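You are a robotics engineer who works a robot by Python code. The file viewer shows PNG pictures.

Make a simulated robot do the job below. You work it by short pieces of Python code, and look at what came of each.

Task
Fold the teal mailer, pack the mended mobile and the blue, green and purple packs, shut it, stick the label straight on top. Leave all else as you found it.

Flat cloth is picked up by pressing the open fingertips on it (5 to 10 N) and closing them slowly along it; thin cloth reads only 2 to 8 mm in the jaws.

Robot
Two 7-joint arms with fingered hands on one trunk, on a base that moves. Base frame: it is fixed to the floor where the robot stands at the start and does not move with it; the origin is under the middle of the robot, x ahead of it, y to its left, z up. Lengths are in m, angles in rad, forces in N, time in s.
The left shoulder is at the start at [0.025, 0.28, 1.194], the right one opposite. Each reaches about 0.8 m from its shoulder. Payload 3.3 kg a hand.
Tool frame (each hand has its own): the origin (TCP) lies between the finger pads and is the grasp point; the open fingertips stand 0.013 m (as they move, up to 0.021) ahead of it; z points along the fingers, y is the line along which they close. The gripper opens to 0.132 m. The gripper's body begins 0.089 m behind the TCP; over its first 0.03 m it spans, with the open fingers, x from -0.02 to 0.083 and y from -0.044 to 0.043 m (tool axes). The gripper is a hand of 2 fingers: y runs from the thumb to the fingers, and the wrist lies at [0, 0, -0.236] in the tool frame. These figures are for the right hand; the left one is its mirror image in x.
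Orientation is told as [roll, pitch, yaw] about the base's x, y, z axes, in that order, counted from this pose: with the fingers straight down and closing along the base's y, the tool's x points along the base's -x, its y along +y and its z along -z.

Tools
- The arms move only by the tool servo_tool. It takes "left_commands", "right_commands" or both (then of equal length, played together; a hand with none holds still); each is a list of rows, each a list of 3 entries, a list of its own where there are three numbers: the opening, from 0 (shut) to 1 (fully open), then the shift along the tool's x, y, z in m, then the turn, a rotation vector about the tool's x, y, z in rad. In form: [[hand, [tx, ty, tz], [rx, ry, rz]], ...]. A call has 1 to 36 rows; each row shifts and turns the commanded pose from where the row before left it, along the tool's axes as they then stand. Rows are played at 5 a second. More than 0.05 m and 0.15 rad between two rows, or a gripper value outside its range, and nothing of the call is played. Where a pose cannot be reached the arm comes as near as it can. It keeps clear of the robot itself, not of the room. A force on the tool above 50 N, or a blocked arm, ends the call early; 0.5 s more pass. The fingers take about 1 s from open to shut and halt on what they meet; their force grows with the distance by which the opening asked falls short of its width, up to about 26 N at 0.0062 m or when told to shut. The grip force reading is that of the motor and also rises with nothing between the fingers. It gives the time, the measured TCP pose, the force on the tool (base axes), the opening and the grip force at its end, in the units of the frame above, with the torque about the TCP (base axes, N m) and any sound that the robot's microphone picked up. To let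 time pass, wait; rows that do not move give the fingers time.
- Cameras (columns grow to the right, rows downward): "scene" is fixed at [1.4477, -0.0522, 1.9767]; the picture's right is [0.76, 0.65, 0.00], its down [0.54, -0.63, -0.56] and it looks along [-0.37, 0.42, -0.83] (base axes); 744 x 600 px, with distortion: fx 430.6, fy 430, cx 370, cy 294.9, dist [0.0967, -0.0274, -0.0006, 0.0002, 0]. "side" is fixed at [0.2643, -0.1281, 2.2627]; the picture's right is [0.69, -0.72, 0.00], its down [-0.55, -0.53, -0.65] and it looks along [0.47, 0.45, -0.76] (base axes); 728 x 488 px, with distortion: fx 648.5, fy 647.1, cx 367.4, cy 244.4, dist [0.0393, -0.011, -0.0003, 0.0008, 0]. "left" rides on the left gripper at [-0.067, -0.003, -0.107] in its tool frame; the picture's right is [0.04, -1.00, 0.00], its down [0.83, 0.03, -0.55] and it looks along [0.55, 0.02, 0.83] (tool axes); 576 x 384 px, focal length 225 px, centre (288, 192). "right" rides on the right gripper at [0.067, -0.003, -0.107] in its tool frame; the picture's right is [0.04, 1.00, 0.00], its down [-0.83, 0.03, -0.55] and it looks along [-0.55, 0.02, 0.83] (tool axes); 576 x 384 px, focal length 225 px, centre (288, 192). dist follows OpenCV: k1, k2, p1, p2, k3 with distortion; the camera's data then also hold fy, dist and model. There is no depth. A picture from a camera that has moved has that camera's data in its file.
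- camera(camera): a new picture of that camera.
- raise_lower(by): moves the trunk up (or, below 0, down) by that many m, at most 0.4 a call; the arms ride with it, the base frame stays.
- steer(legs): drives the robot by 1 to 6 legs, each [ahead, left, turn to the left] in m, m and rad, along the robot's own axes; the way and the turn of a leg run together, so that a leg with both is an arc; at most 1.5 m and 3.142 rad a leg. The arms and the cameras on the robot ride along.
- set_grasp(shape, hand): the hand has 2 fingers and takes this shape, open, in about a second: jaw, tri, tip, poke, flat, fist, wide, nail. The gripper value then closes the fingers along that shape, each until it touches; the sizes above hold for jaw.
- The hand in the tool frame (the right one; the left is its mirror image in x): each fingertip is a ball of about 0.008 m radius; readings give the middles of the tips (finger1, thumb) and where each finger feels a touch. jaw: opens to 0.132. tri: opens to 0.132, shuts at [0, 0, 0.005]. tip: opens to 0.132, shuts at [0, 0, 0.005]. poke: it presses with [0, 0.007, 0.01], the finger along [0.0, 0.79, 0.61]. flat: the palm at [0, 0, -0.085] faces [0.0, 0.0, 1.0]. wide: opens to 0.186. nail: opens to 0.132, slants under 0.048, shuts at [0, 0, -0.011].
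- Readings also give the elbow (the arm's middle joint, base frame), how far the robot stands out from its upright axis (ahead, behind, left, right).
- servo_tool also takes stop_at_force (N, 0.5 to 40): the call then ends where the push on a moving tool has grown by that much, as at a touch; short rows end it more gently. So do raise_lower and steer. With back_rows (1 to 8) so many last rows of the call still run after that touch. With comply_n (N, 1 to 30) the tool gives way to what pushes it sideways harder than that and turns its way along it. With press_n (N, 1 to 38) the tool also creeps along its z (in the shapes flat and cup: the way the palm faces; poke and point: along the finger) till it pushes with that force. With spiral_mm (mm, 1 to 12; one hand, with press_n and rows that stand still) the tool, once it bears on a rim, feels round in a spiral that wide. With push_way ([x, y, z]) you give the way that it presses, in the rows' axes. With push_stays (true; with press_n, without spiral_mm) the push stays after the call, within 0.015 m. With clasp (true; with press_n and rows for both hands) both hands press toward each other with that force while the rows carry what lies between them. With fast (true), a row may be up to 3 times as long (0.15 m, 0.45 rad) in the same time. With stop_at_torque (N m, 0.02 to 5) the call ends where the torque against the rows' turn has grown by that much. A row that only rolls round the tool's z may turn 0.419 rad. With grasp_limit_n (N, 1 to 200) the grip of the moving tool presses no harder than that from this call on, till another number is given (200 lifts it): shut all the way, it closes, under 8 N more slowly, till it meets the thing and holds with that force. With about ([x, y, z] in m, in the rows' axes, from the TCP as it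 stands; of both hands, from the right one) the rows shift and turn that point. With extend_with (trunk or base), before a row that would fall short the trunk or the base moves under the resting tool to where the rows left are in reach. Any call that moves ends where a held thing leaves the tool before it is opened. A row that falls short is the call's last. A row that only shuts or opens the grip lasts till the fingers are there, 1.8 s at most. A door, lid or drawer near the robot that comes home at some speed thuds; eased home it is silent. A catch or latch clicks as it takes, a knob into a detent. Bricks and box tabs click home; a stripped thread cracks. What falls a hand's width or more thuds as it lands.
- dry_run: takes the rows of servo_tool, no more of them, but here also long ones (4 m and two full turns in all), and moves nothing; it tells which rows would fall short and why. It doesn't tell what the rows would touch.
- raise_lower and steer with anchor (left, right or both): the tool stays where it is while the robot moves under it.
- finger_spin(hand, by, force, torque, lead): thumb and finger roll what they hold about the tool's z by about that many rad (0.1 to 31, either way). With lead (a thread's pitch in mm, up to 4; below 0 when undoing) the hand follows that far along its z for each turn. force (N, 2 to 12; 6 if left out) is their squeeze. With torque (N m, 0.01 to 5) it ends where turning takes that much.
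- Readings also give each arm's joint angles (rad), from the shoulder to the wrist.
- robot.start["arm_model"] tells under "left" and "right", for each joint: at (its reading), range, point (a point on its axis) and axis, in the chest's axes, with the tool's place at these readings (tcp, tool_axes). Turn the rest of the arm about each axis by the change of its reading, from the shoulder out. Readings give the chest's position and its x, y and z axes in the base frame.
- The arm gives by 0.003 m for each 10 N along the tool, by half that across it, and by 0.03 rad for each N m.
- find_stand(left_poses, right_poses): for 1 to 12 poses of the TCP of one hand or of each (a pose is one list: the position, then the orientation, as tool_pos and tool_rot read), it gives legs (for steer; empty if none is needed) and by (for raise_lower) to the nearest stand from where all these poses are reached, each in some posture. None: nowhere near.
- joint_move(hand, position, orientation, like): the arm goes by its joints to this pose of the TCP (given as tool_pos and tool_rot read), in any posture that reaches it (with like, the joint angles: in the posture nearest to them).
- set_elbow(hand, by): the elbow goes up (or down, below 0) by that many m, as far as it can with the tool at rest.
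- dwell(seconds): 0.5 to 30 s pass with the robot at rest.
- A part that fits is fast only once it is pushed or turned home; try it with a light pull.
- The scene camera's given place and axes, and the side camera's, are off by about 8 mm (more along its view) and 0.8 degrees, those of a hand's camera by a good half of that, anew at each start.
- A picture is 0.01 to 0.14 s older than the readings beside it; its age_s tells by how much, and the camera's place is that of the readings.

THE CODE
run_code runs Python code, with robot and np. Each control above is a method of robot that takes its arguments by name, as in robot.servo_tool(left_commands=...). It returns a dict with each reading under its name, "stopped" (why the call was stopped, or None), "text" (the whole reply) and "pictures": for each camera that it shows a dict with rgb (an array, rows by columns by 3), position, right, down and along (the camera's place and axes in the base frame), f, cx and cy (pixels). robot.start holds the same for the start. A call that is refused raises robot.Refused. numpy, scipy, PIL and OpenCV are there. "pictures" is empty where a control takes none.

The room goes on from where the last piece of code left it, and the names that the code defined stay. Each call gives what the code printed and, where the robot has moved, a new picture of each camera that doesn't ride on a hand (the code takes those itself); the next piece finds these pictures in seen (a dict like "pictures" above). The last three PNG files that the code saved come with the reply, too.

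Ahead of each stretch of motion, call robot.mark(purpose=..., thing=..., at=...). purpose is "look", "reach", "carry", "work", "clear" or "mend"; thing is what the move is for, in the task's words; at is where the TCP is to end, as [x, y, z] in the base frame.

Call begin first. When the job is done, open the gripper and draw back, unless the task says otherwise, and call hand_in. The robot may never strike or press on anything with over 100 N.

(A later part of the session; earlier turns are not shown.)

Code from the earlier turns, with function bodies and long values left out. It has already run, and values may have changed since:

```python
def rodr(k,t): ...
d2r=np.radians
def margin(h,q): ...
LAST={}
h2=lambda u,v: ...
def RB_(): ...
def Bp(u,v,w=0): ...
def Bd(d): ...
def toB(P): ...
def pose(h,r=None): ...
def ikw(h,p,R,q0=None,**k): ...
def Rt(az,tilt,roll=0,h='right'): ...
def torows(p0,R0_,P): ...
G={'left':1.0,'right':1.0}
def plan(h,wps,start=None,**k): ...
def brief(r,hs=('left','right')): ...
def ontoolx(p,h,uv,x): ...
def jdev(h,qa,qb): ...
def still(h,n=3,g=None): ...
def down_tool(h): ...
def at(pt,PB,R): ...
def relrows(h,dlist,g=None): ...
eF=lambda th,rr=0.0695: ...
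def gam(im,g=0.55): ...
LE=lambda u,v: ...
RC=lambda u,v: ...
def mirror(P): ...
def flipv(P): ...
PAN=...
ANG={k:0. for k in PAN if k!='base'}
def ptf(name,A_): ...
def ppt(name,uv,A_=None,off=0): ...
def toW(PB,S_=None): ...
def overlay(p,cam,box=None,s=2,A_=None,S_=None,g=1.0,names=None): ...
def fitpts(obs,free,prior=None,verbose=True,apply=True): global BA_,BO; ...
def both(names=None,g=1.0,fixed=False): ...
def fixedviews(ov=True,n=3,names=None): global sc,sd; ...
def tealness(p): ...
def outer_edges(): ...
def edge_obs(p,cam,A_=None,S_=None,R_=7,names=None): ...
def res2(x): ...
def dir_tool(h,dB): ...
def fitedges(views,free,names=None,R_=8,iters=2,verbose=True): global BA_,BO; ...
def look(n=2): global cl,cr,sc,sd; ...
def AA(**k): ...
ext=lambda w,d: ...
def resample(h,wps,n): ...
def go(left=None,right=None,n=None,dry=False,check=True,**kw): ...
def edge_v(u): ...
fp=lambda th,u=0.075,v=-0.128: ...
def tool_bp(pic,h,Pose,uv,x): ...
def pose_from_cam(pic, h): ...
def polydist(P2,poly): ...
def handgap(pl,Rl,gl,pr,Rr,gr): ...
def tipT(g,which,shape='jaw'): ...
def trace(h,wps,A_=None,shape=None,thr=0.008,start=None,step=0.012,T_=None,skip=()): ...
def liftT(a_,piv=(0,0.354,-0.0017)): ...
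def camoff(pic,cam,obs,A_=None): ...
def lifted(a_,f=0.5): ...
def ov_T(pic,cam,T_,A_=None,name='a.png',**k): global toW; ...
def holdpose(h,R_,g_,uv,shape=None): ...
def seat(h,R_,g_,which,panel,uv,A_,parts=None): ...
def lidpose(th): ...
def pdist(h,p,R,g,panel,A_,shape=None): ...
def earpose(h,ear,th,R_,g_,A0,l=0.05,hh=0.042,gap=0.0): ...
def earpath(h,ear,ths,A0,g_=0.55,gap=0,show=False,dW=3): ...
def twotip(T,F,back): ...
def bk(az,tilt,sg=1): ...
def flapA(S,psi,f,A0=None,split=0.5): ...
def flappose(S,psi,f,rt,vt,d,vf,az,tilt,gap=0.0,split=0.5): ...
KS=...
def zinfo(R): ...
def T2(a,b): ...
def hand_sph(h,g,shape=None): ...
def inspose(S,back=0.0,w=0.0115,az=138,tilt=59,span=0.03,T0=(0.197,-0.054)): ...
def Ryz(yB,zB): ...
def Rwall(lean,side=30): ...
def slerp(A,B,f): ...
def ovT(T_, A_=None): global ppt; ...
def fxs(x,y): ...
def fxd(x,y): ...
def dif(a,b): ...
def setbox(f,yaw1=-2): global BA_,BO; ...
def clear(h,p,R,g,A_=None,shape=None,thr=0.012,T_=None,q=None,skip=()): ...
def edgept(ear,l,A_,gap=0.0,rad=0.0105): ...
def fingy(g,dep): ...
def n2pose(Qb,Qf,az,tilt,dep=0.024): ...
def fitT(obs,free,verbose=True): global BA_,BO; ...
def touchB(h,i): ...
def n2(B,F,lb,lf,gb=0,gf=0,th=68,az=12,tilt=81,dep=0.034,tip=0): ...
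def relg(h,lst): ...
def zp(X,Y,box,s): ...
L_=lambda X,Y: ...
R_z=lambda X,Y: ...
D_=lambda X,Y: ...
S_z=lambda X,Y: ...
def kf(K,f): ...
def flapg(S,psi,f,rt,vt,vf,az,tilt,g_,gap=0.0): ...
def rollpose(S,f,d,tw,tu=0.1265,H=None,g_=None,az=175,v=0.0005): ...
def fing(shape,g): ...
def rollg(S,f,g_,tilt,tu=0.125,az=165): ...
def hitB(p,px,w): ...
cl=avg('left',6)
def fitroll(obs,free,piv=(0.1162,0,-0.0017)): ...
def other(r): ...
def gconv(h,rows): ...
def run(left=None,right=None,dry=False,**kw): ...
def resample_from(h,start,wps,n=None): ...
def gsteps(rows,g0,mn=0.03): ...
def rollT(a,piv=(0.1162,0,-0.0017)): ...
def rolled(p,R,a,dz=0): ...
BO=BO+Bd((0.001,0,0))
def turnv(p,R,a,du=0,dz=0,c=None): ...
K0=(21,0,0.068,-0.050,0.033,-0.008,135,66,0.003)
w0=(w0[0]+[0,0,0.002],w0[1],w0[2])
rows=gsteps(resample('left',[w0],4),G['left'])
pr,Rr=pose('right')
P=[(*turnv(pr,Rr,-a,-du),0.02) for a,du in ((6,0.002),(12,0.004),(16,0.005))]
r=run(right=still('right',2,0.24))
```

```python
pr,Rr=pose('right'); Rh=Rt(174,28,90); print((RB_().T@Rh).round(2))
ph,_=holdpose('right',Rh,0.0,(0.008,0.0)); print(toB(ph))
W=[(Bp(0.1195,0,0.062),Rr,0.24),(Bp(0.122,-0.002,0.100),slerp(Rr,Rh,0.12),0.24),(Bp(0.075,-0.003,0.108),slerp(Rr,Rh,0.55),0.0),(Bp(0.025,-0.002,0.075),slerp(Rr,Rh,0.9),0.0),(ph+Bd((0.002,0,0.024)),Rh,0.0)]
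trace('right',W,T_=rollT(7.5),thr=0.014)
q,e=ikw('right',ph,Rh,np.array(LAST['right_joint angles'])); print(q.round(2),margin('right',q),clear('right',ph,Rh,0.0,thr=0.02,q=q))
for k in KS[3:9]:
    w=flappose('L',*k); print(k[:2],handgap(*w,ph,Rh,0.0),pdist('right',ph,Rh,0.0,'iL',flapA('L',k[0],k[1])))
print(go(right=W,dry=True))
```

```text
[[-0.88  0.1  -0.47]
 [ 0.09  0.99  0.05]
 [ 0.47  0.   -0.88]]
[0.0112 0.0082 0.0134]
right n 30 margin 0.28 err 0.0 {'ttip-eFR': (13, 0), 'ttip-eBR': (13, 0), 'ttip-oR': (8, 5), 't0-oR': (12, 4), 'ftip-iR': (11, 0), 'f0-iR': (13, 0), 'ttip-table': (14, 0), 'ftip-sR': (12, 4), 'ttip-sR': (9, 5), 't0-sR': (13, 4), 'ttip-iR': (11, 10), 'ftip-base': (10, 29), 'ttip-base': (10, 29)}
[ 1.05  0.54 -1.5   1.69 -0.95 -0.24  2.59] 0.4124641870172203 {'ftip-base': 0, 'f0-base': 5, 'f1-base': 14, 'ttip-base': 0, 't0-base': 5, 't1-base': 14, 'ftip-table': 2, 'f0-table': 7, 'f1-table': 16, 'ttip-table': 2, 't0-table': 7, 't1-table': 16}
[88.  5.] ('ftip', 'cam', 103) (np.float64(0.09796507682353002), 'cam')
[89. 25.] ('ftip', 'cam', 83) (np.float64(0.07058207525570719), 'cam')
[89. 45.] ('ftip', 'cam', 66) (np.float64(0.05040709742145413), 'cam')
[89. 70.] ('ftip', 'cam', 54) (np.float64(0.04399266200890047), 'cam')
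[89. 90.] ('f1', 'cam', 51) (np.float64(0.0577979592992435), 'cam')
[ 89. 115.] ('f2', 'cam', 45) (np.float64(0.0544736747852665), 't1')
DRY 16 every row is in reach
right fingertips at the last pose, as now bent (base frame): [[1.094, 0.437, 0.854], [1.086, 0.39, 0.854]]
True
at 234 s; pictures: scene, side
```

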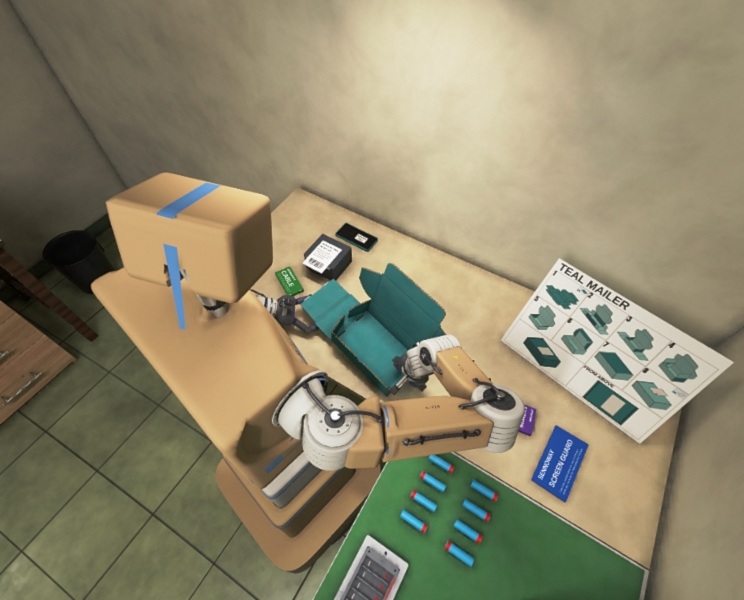

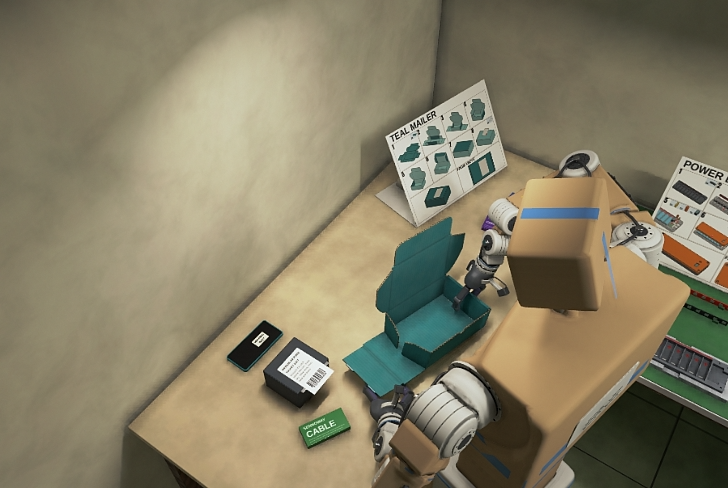

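```python
ph=Bp(-0.006,-0.002,0.0134)
W=[(Bp(0.1205,0,0.062),Rr,0.24),(Bp(0.123,-0.002,0.102),slerp(Rr,Rh,0.12),0.24),(Bp(0.068,-0.003,0.110),slerp(Rr,Rh,0.55),0.0),(Bp(0.012,-0.002,0.078),slerp(Rr,Rh,0.9),0.0),(ph+Bd((0.002,0,0.024)),Rh,0.0)]
robot.mark(purpose='reach',thing='teal mailer: floor, to hold it down',at=ph.tolist())
rows=gsteps(resample('right',W,16),G['right']); r=run(right=rows)
robot.mark(purpose='work',thing='teal mailer: hold it down',at=ph.tolist())
r=run(right=relrows('right',[(0,0,-0.008),(-0.001,0,-0.015),(-0.002,0,-0.020)])+still('right',3),press_n=18,push_stays=True,push_way=down_tool('right')); print(other(r),LAST['left_force'],LAST['left_touch'])
ANG.update(oL=25); V=look(); both(); fixedviews(True)
```

```text
t 237.6 stopped: None {"right joints allow a turn about the tool's z of": [0.349, -6.109]}
  right tcpB [-0.0074 -0.0031  0.0367] zB [-0.47  0.05 -0.88] F_B [-0.2 -0.   0.1] gap 0.0002 gf 25.8 tipsB [[-0.008, 0.0026, 0.0322], [-0.0102, -0.0068, 0.0338]] q [1.2, 0.52, -1.67, 1.79, -0.86, -0.23, 2.75]
t 239.0 stopped: None {'left_mean force': [-1.59, -0.13, -1.83], 'left_touch': [None, [-0.0074, -0.0426, -0.0208]], 'right_mean force': [2.91, -2.34, 21.11], 'right_still pressing with': 18, "right joints allow a turn about the tool's z of": [0.349, -6.109]}
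  right tcpB [-0.0077 -0.0018  0.0161] zB [-0.48  0.04 -0.88] F_B [ 2.7 -2.4 18.5] gap 0.0002 gf 25.8 tipsB [[-0.0083, 0.0038, 0.0116], [-0.0104, -0.0053, 0.014]] q [1.15, 0.51, -1.68, 1.73, -0.82, -0.23, 2.68]
[] [-0.2, 0.0, -2.8] [None, [-0.0074, -0.0426, -0.0208]]
at 239 s; pictures: scene, side, hl.png, hr.png, fx.png
```

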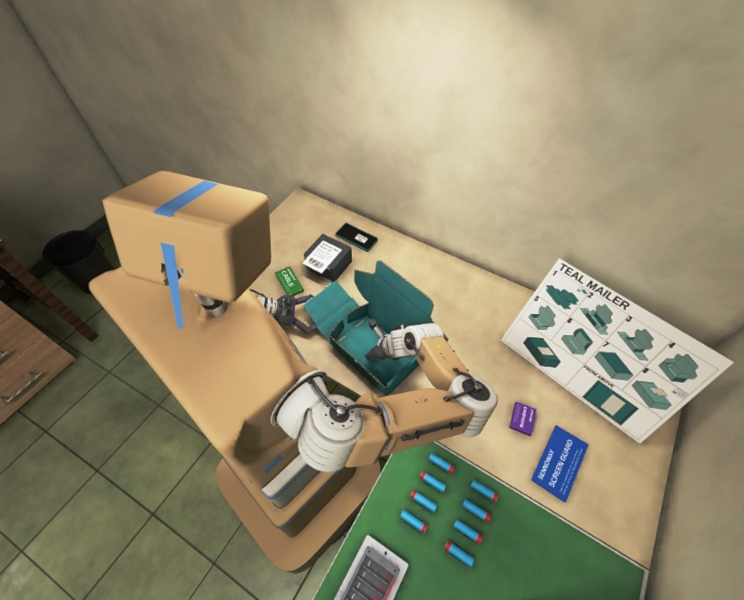

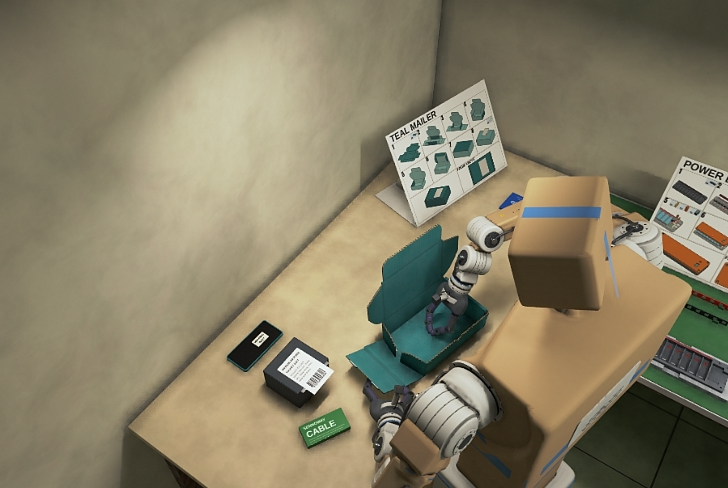

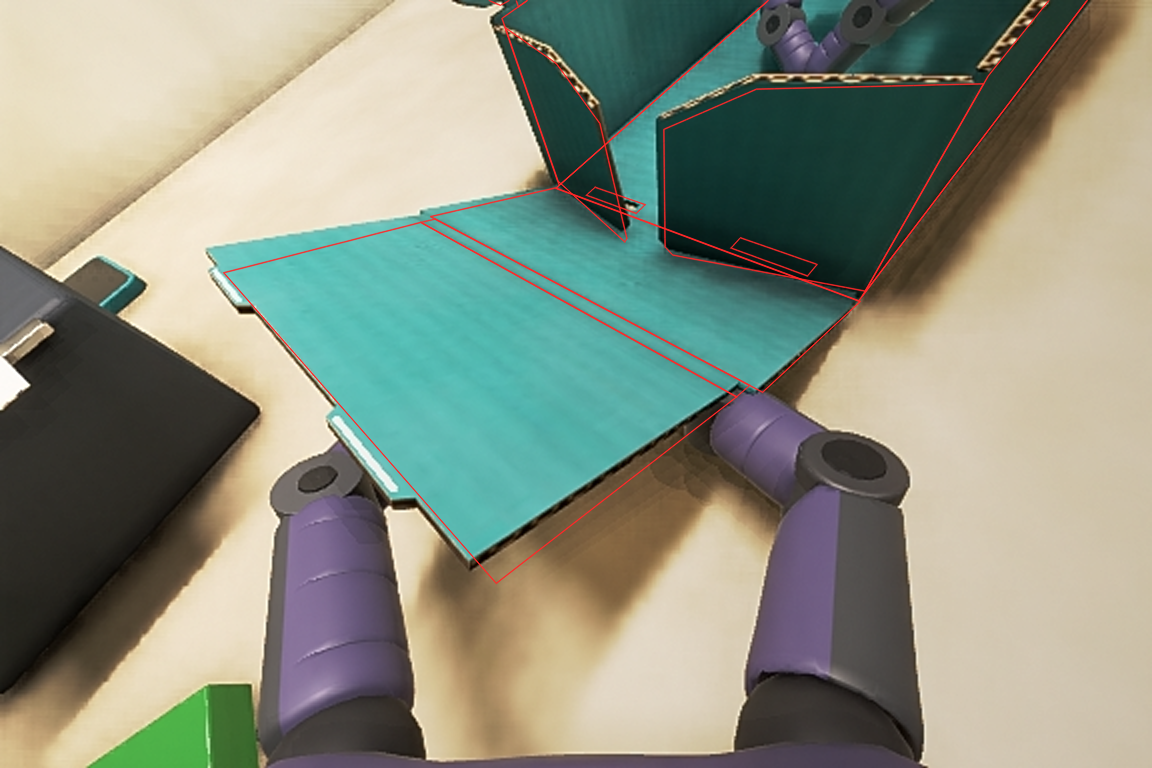

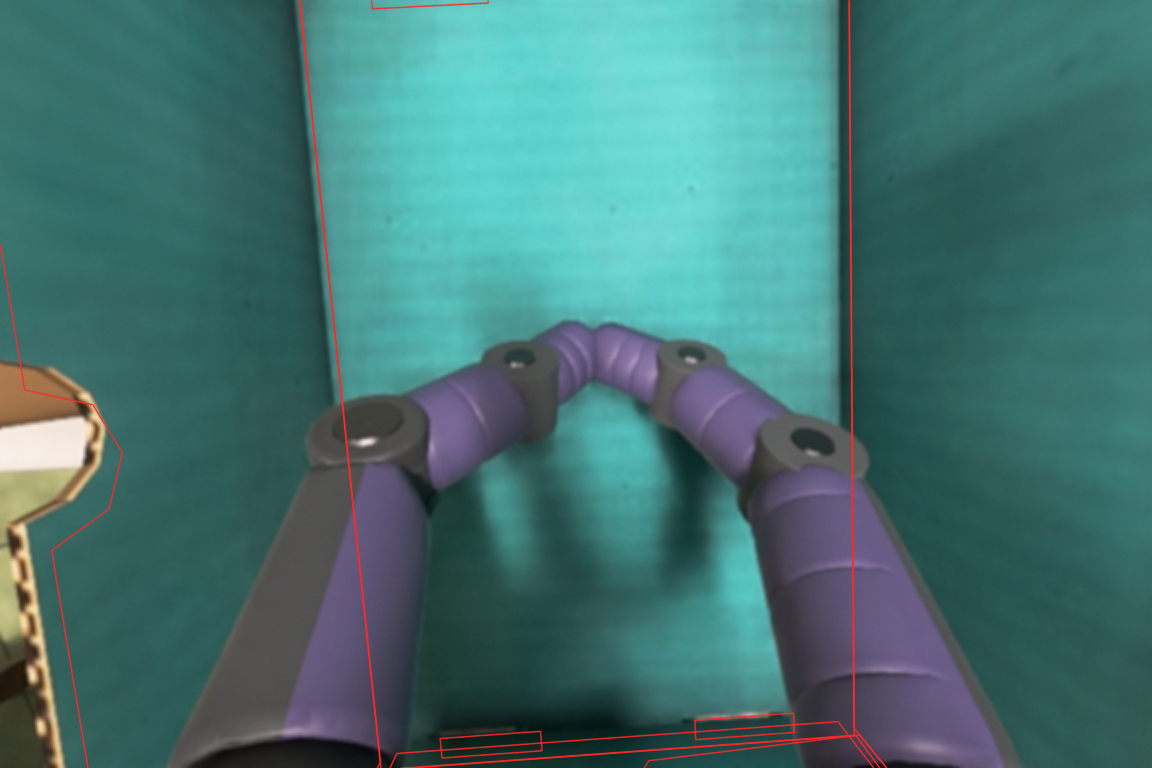

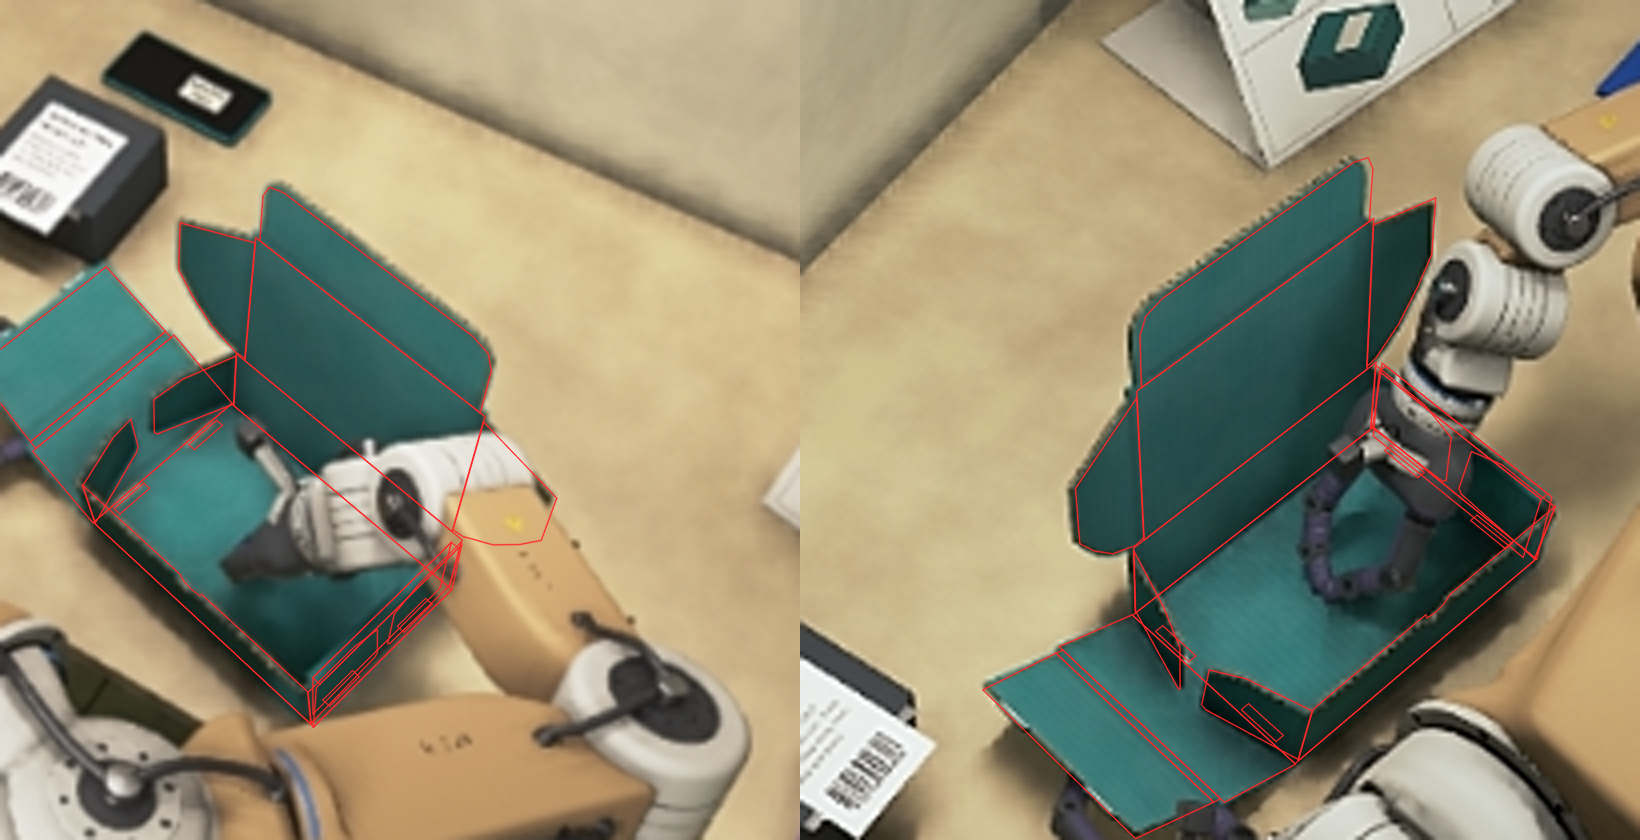

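```python
KL=np.array([(26,0,.068,-.050,.033,-.008,135,66,.004),(40,0,.063,-.047,.033,.004,135,66,.004),(55,0,.059,-.043,.034,.012,136,66,.003),(70,0,.056,-.038,.035,.014,138,66,.003),(88,5,.055,-.030,.040,.012,145,66,0),(89,25,.055,-.020,.045,.008,152,62,0),(89,45,.053,-.010,.047,.004,162,54,0),(89,70,.050,-.003,.047,.002,170,40,0),(89,90,.047,0,.047,0,174,28,0)],float)
def kk(K,s):
    i=min(int(s),len(K)-2); return K[i]+(K[i+1]-K[i])*(s-i)
P=[flappose('L',*kk(KL,s)) for s in (0.4,0.8,1.2,1.6,2.0)]
rows=gsteps(torows(*pose('left'),P),G['left']); print([round(x[0],3) for x in rows],[round(float(np.linalg.norm(x[2])),3) for x in rows],[round(float(np.linalg.norm(x[1])),3) for x in rows])
robot.mark(purpose='work',thing='teal mailer: raise the left side wall',at=P[-1][0].tolist())
r=run(left=rows,stop_at_force=6); print(other(r),LAST['right_force'],LAST['left_touch'])
ANG.update(oL=55,eBL=82,eFL=82); V=look(); both(); fixedviews(True)
```

```text
[0.355, 0.385, 0.385, 0.448, 0.448] [0.122, 0.072, 0.075, 0.08, 0.08] [0.015, 0.009, 0.009, 0.01, 0.009]
t 241.6 stopped: None {'left_touch': [None, [-0.0055, -0.0444, 0.014]], 'right_still pressing with': 18, "left joints allow a turn about the tool's z of": [4.538, -1.745]}
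  left tcpB [-0.1779 -0.0208  0.065 ] zB [ 0.64  0.66 -0.39] F_B [-2.3 -1.1 -1.5] gap 0.0609 gf 0.1 tipsB [[-0.1908, 0.0093, 0.0843], [-0.1574, -0.0462, 0.0416]] q [0.09, 0.83, -1.22, 2.09, 0.36, -0.31, 1.38]
[] [2.3, -2.0, 17.4] [None, [-0.0055, -0.0444, 0.014]]
at 242 s; pictures: scene, side, hl.png, hr.png, fx.png
```

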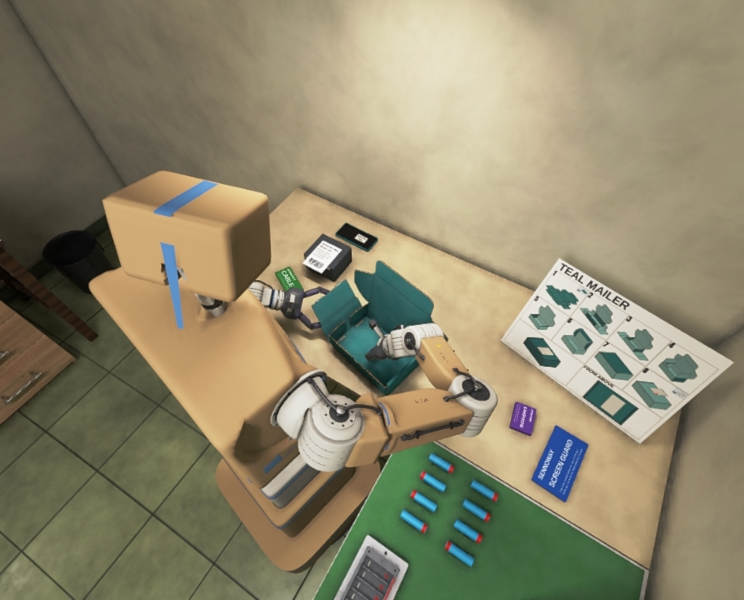

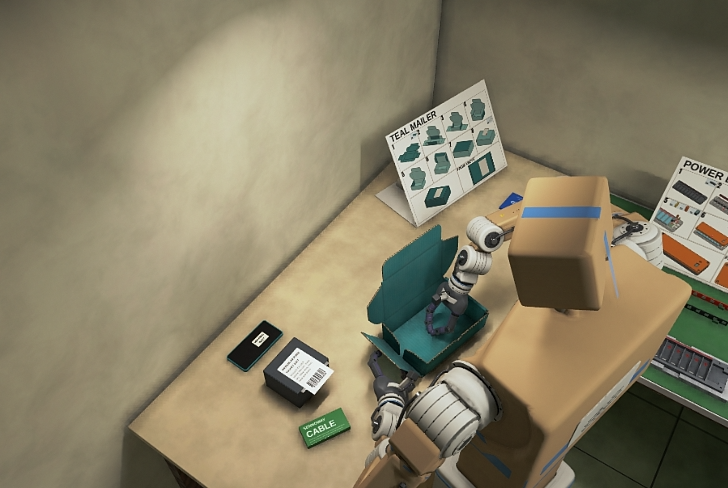

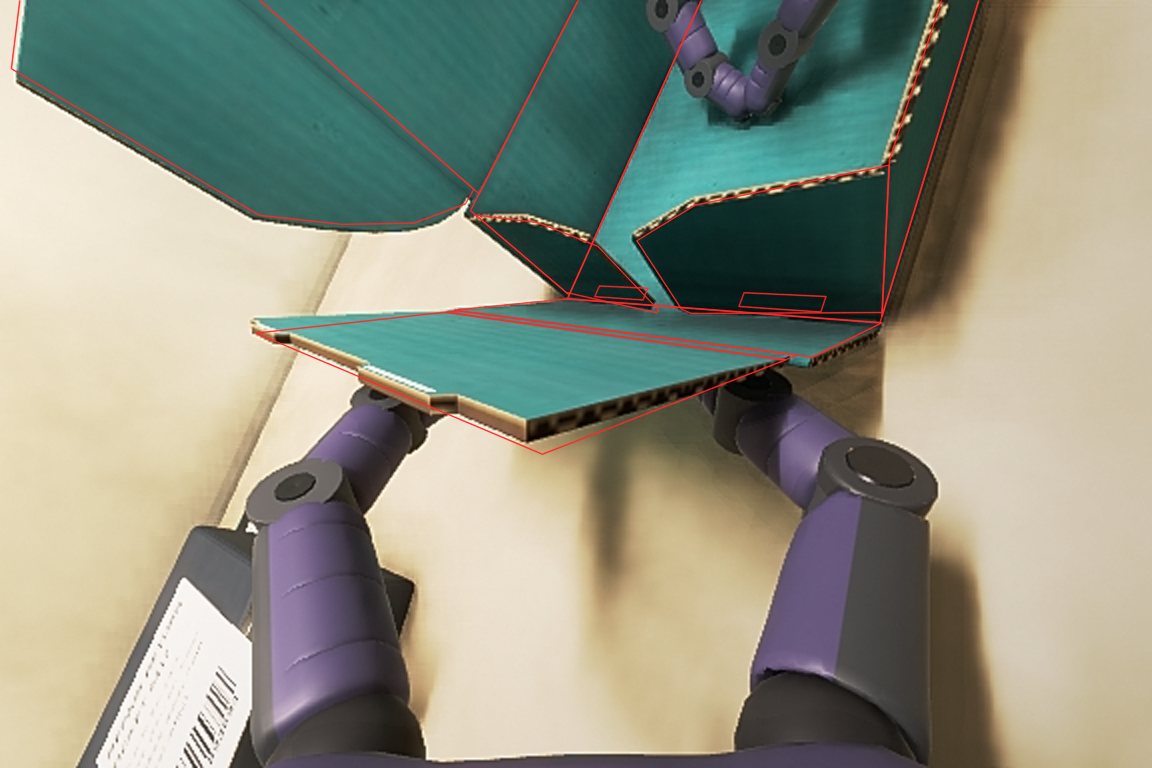

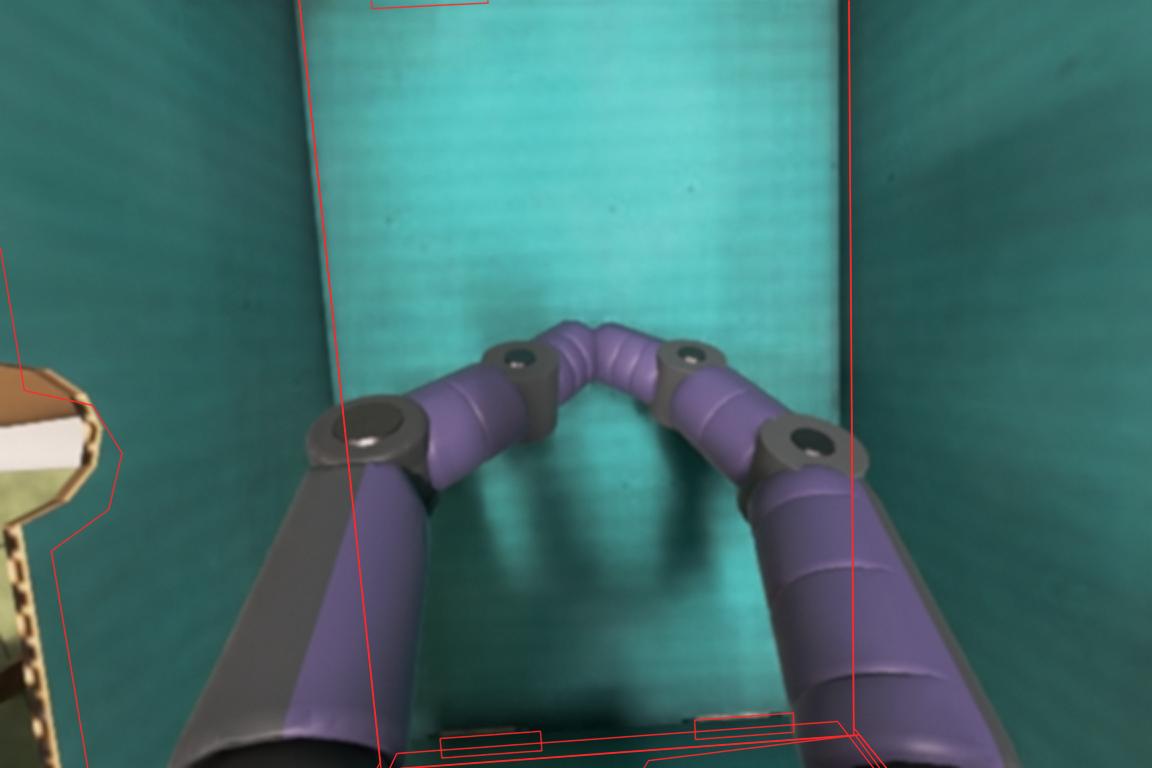

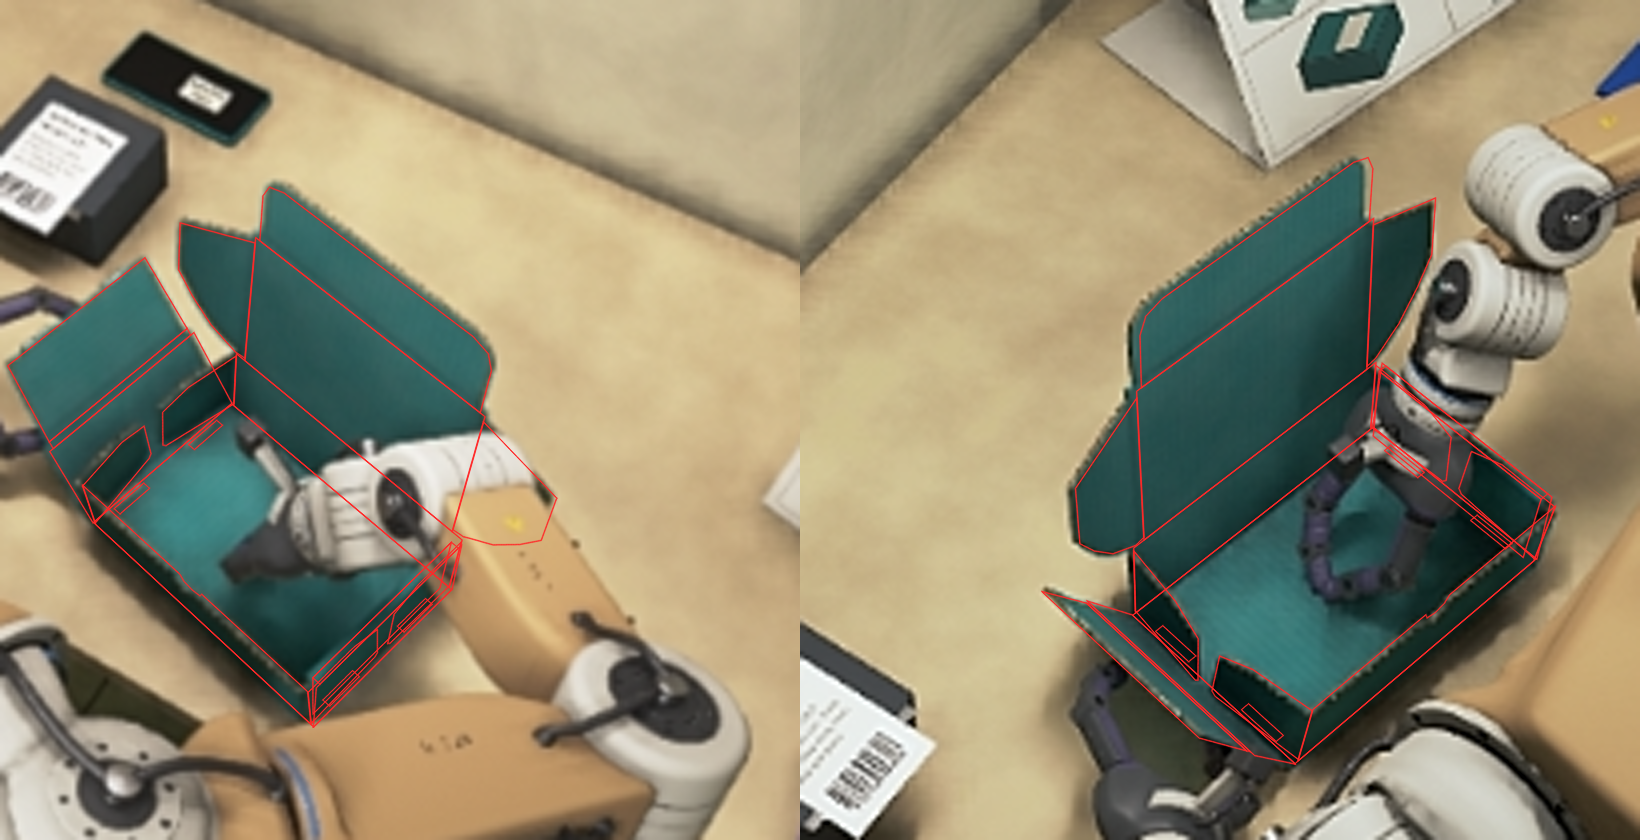

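```python
obs=[(cl,'left','iL',(-0.2615,0.068),h2(252,319)),(cl,'left','iL',(-0.2615,-0.068),h2(527,420)),(cl,'left','oL',(-0.1855,-0.0745),h2(810,356)),(cl,'left','base',(-0.1145,-0.074),h2(883,320)),(cl,'left','base',(-0.1145,0.074),h2(569,297)),
(cl,'left','wL',(-0.166,0.261),h2(18,77)),(cl,'left','wL',(-0.166,0.208),h2(254,214)),(cl,'left','B',(-0.112,0.145),h2(467,212)),(cl,'left','F',(-0.112,-0.1435),h2(886,163)),(cl,'left','lid',(-0.103,0.148),h2(470,196)),
(sd,'side','wL',(-0.166,0.261),fxd(1070,486)),(sd,'side','wL',(-0.166,0.208),fxd(1074,539)),(sd,'side','iL',(-0.2615,0.068),fxd(1043,591)),(sd,'side','lid',(-0.103,0.289),fxd(1133,392)),(sd,'side','wR',(0.166,0.261),fxd(1433,201)),(sd,'side','F',(-0.112,-0.1435),fxd(1311,712)),(sd,'side','F',(0.112,-0.1435),fxd(1553,511)),
(sc,'scene','wL',(-0.166,0.261),fxs(181,220)),(sc,'scene','iL',(-0.2615,0.068),fxs(146,258)),(sc,'scene','iL',(-0.2615,-0.068),fxs(7,364)),(sc,'scene','base',(0.1145,-0.074),fxs(312,723))]
T_,of=fitT(obs,['x','y','yaw','oL','B','F','lid','wL','lx','ly','lz'])
for uv in PAN['wL'][2]: P_=ppt('wL',uv)[0]; r_=np.hypot(P_[0]+0.1145,P_[2]); print(P_.round(4),'r',r_.round(3),'gap',(P_[1]-np.interp(r_,[0.0775,0.147],[0.071,0.068])).round(4))
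both()
```

```text
{'x': -2.19, 'y': -1.24, 'yaw': -0.37, 'oL': 56.8, 'B': 84.0, 'F': 84.9, 'lid': 2.3, 'wL': 9.1, 'lx': -1.82, 'ly': -0.99, 'lz': -0.0} res [0.5 2.9 3.  3.6 1.4 1.5 2.  0.9 0.1 3.1 0.7 1.4 2.1 0.4 1.1 0.6 1.2 0.7 0.6 0.5 2.3] [1.0782 0.4046 0.821 ] -4.17
[-0.103   0.0816  0.0736] r 0.074 gap 0.0106
[-0.1119  0.0803  0.0747] r 0.075 gap 0.0093
[-0.1346  0.0777  0.0909] r 0.093 gap 0.0073
[-0.1524  0.0762  0.113 ] r 0.119 gap 0.007
[-0.1652  0.0755  0.1341] r 0.143 gap 0.0074
[-0.1652  0.079   0.187 ] r 0.194 gap 0.011
[-0.103   0.0904  0.2083] r 0.209 gap 0.0224
at 242 s; pictures: hl.png, hr.png
```

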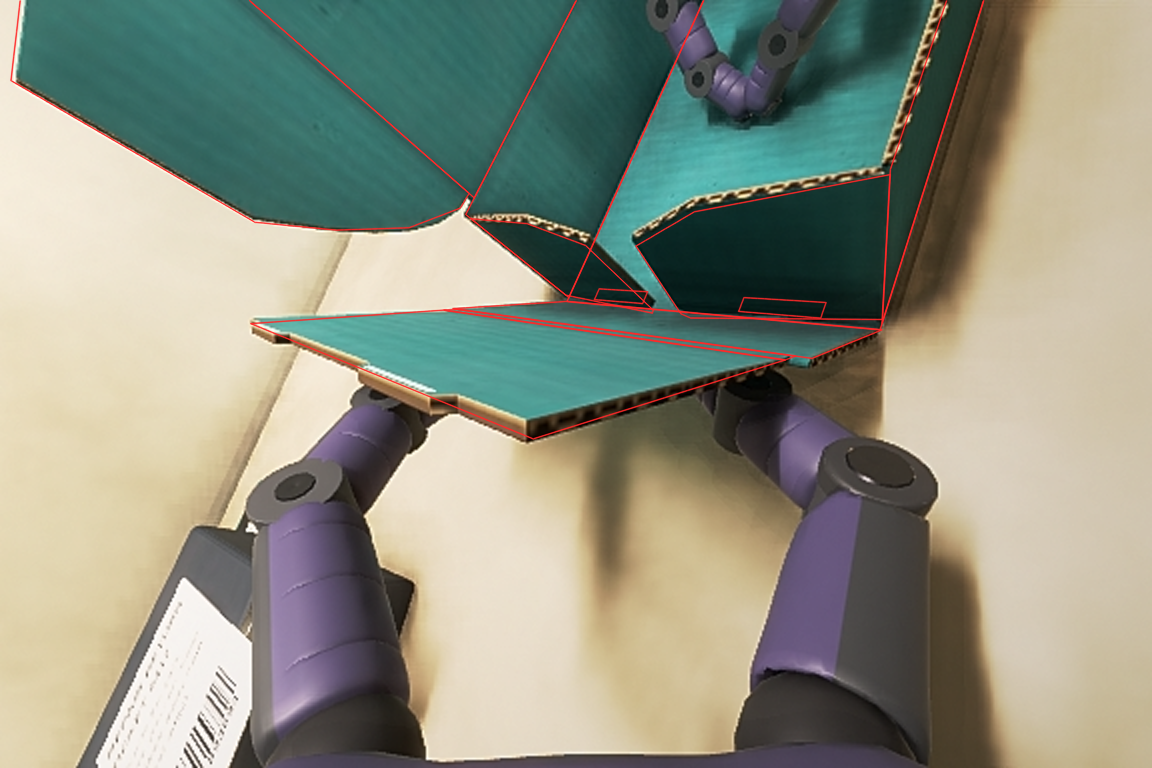

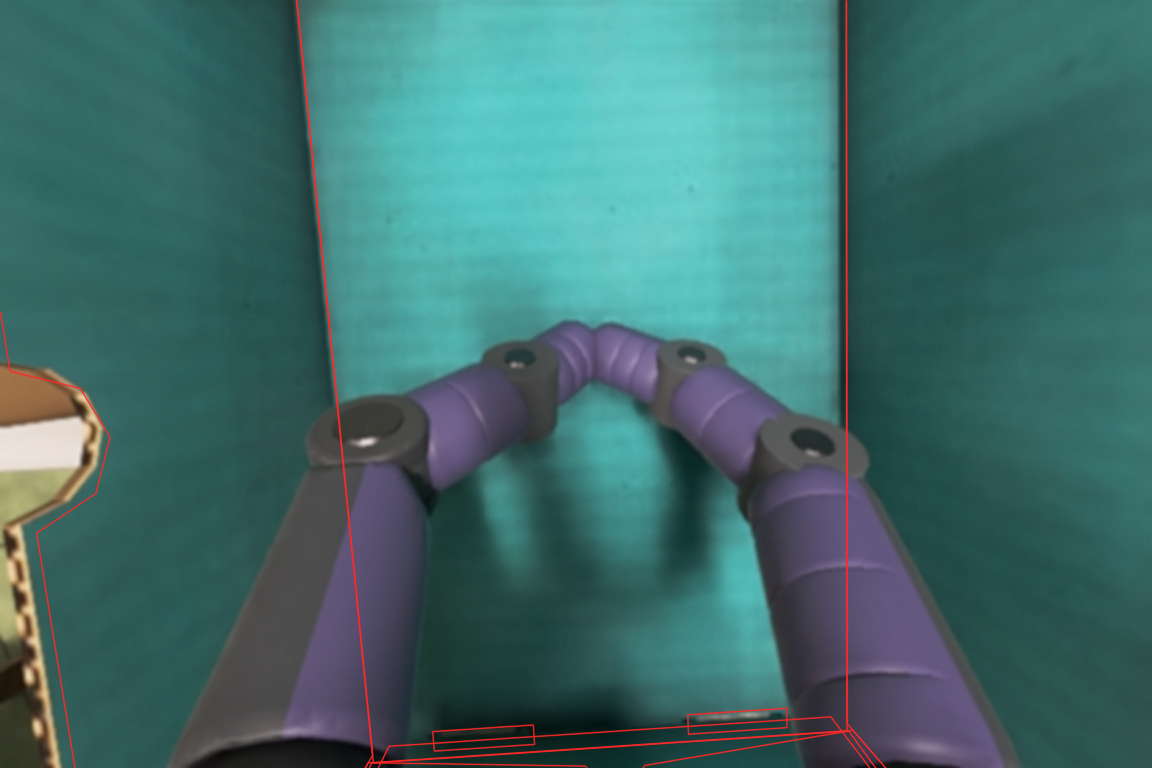

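```python
BO_true=BO.copy(); BO=BO_true+np.array([0.0012,0.001,0])
KL[4:,0]=[86.5,88,88.5,89,89]
P=[]
for s in (2.55,3.05,3.5,3.9,4.3,4.7,5.1,5.5,5.9,6.25,6.6,6.95,7.35,7.75):
    k=kk(KL,s); w,d=flapg('L',k[0],k[1],k[2],k[3],k[5],k[6],k[7],G['left'],gap=k[8]); P.append(w); print(k[:2].round(),round(d,4),toB(w[0]).round(3),zinfo(w[1]),clear('left',*w,flapA('L',k[0],k[1]),thr=0.015,skip=('oL','iL','sL','eFL','eBL')),handgap(*w,*pose('right'),0.0)[2])
rows=torows(*pose('left'),P); print([round(float(np.linalg.norm(x[2])),3) for x in rows])
assert max(np.linalg.norm(x[2]) for x in rows)<0.15
assert 'every row' in robot.dry_run(left_commands=gconv('left',rows))['text']
robot.mark(purpose='work',thing='teal mailer: stand the left wall up and roll its inner wall in',at=P[-1][0].tolist())
r=run(left=rows,stop_at_force=10); print(other(r),LAST['right_force'],LAST['left_touch'])
ANG.update(oL=90,sL=40,iL=45,eBL=92,eFL=92); V=look(); both(); fixedviews(True)
```

```text
[63.  0.] 0.034 [-0.166 -0.017  0.072] az 45 tilt 68 {} 129
[71.  0.] 0.0343 [-0.157 -0.015  0.077] az 43 tilt 68 {} 123
[78.  2.] 0.0374 [-0.146 -0.014  0.083] az 41 tilt 69 {} 111
[85.  4.] 0.0396 [-0.135 -0.012  0.087] az 37 tilt 68 {} 95
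[87. 11.] 0.0417 [-0.129 -0.011  0.089] az 34 tilt 68 {} 84
[88. 19.] 0.0436 [-0.125 -0.009  0.09 ] az 31 tilt 67 {} 76
[88. 27.] 0.0451 [-0.12  -0.008  0.091] az 27 tilt 65 {} 67
[88. 35.] 0.0457 [-0.117 -0.006  0.09 ] az 23 tilt 63 {} 60
[88. 43.] 0.0462 [-0.113 -0.005  0.088] az 19 tilt 59 {} 54
[89. 51.] 0.0463 [-0.11  -0.004  0.086] az 15 tilt 55 {} 49
[89. 60.] 0.0465 [-0.106 -0.002  0.084] az 12 tilt 50 {} 45
[89. 69.] 0.0471 [-0.103 -0.001  0.08 ] az 10 tilt 45 {} 43
[89. 77.] 0.0479 [-0.1   -0.001  0.077] az 8 tilt 40 {} 41
[89. 85.] 0.0491 [-0.098 -0.     0.074] az 6 tilt 35 {} 37
[0.105, 0.108, 0.166, 0.152, 0.136, 0.134, 0.136, 0.135, 0.135, 0.114, 0.114, 0.114, 0.098, 0.095]
Traceback (most recent call last):
  File "code168", line 7, in <module>
    assert max(np.linalg.norm(x[2]) for x in rows)<0.15
           ^^^^^^^^^^^^^^^^^^^^^^^^^^^^^^^^^^^^^^^^^^^^
AssertionError
at 242 s; pictures: none, as the robot has not moved
```

```python
P=[]
for s in (2.6,3.1,3.45,3.8,4.15,4.5,4.9,5.3,5.7,6.1,6.5,6.9,7.33,7.75):
    k=kk(KL,s); w,d=flapg('L',k[0],k[1],k[2],k[3],k[5],k[6],k[7],G['left'],gap=k[8]); P.append(w)
rows=torows(*pose('left'),P); print([round(float(np.linalg.norm(x[2])),3) for x in rows])
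assert max(np.linalg.norm(x[2]) for x in rows)<0.15
assert 'every row' in robot.dry_run(left_commands=gconv('left',rows))['text']
robot.mark(purpose='work',thing='teal mailer: stand the left wall up and roll its inner wall in',at=P[-1][0].tolist())
r=run(left=rows,stop_at_force=10); print(other(r),LAST['right_force'],LAST['left_touch'])
ANG.update(oL=90,sL=40,iL=45,eBL=92,eFL=92); V=look(); both(); fixedviews(True)
```

```text
[0.115, 0.116, 0.129, 0.132, 0.125, 0.116, 0.135, 0.135, 0.135, 0.133, 0.13, 0.131, 0.109, 0.1]
t 246.0 stopped: None {'left_touch': [[-0.005, 0.0386, 0.0147], [-0.0006, -0.0332, 0.0085]], 'right_still pressing with': 18, "left joints allow a turn about the tool's z of": [4.538, -2.094]}
  left tcpB [-0.0986  0.0018  0.0754] zB [ 0.58  0.07 -0.81] F_B [-1.5 -1.8  3.3] gap 0.06 gf 0.0 tipsB [[-0.0645, 0.0025, 0.0924], [-0.127, 0.0014, 0.0482]] q [1.1, 0.49, -1.45, 1.83, -0.92, -0.28, 1.12]
[] [3.1, -3.0, 17.5] [[-0.005, 0.0386, 0.0147], [-0.0006, -0.0332, 0.0085]]
at 247 s; pictures: scene, side, hl.png, hr.png, fx.png
```

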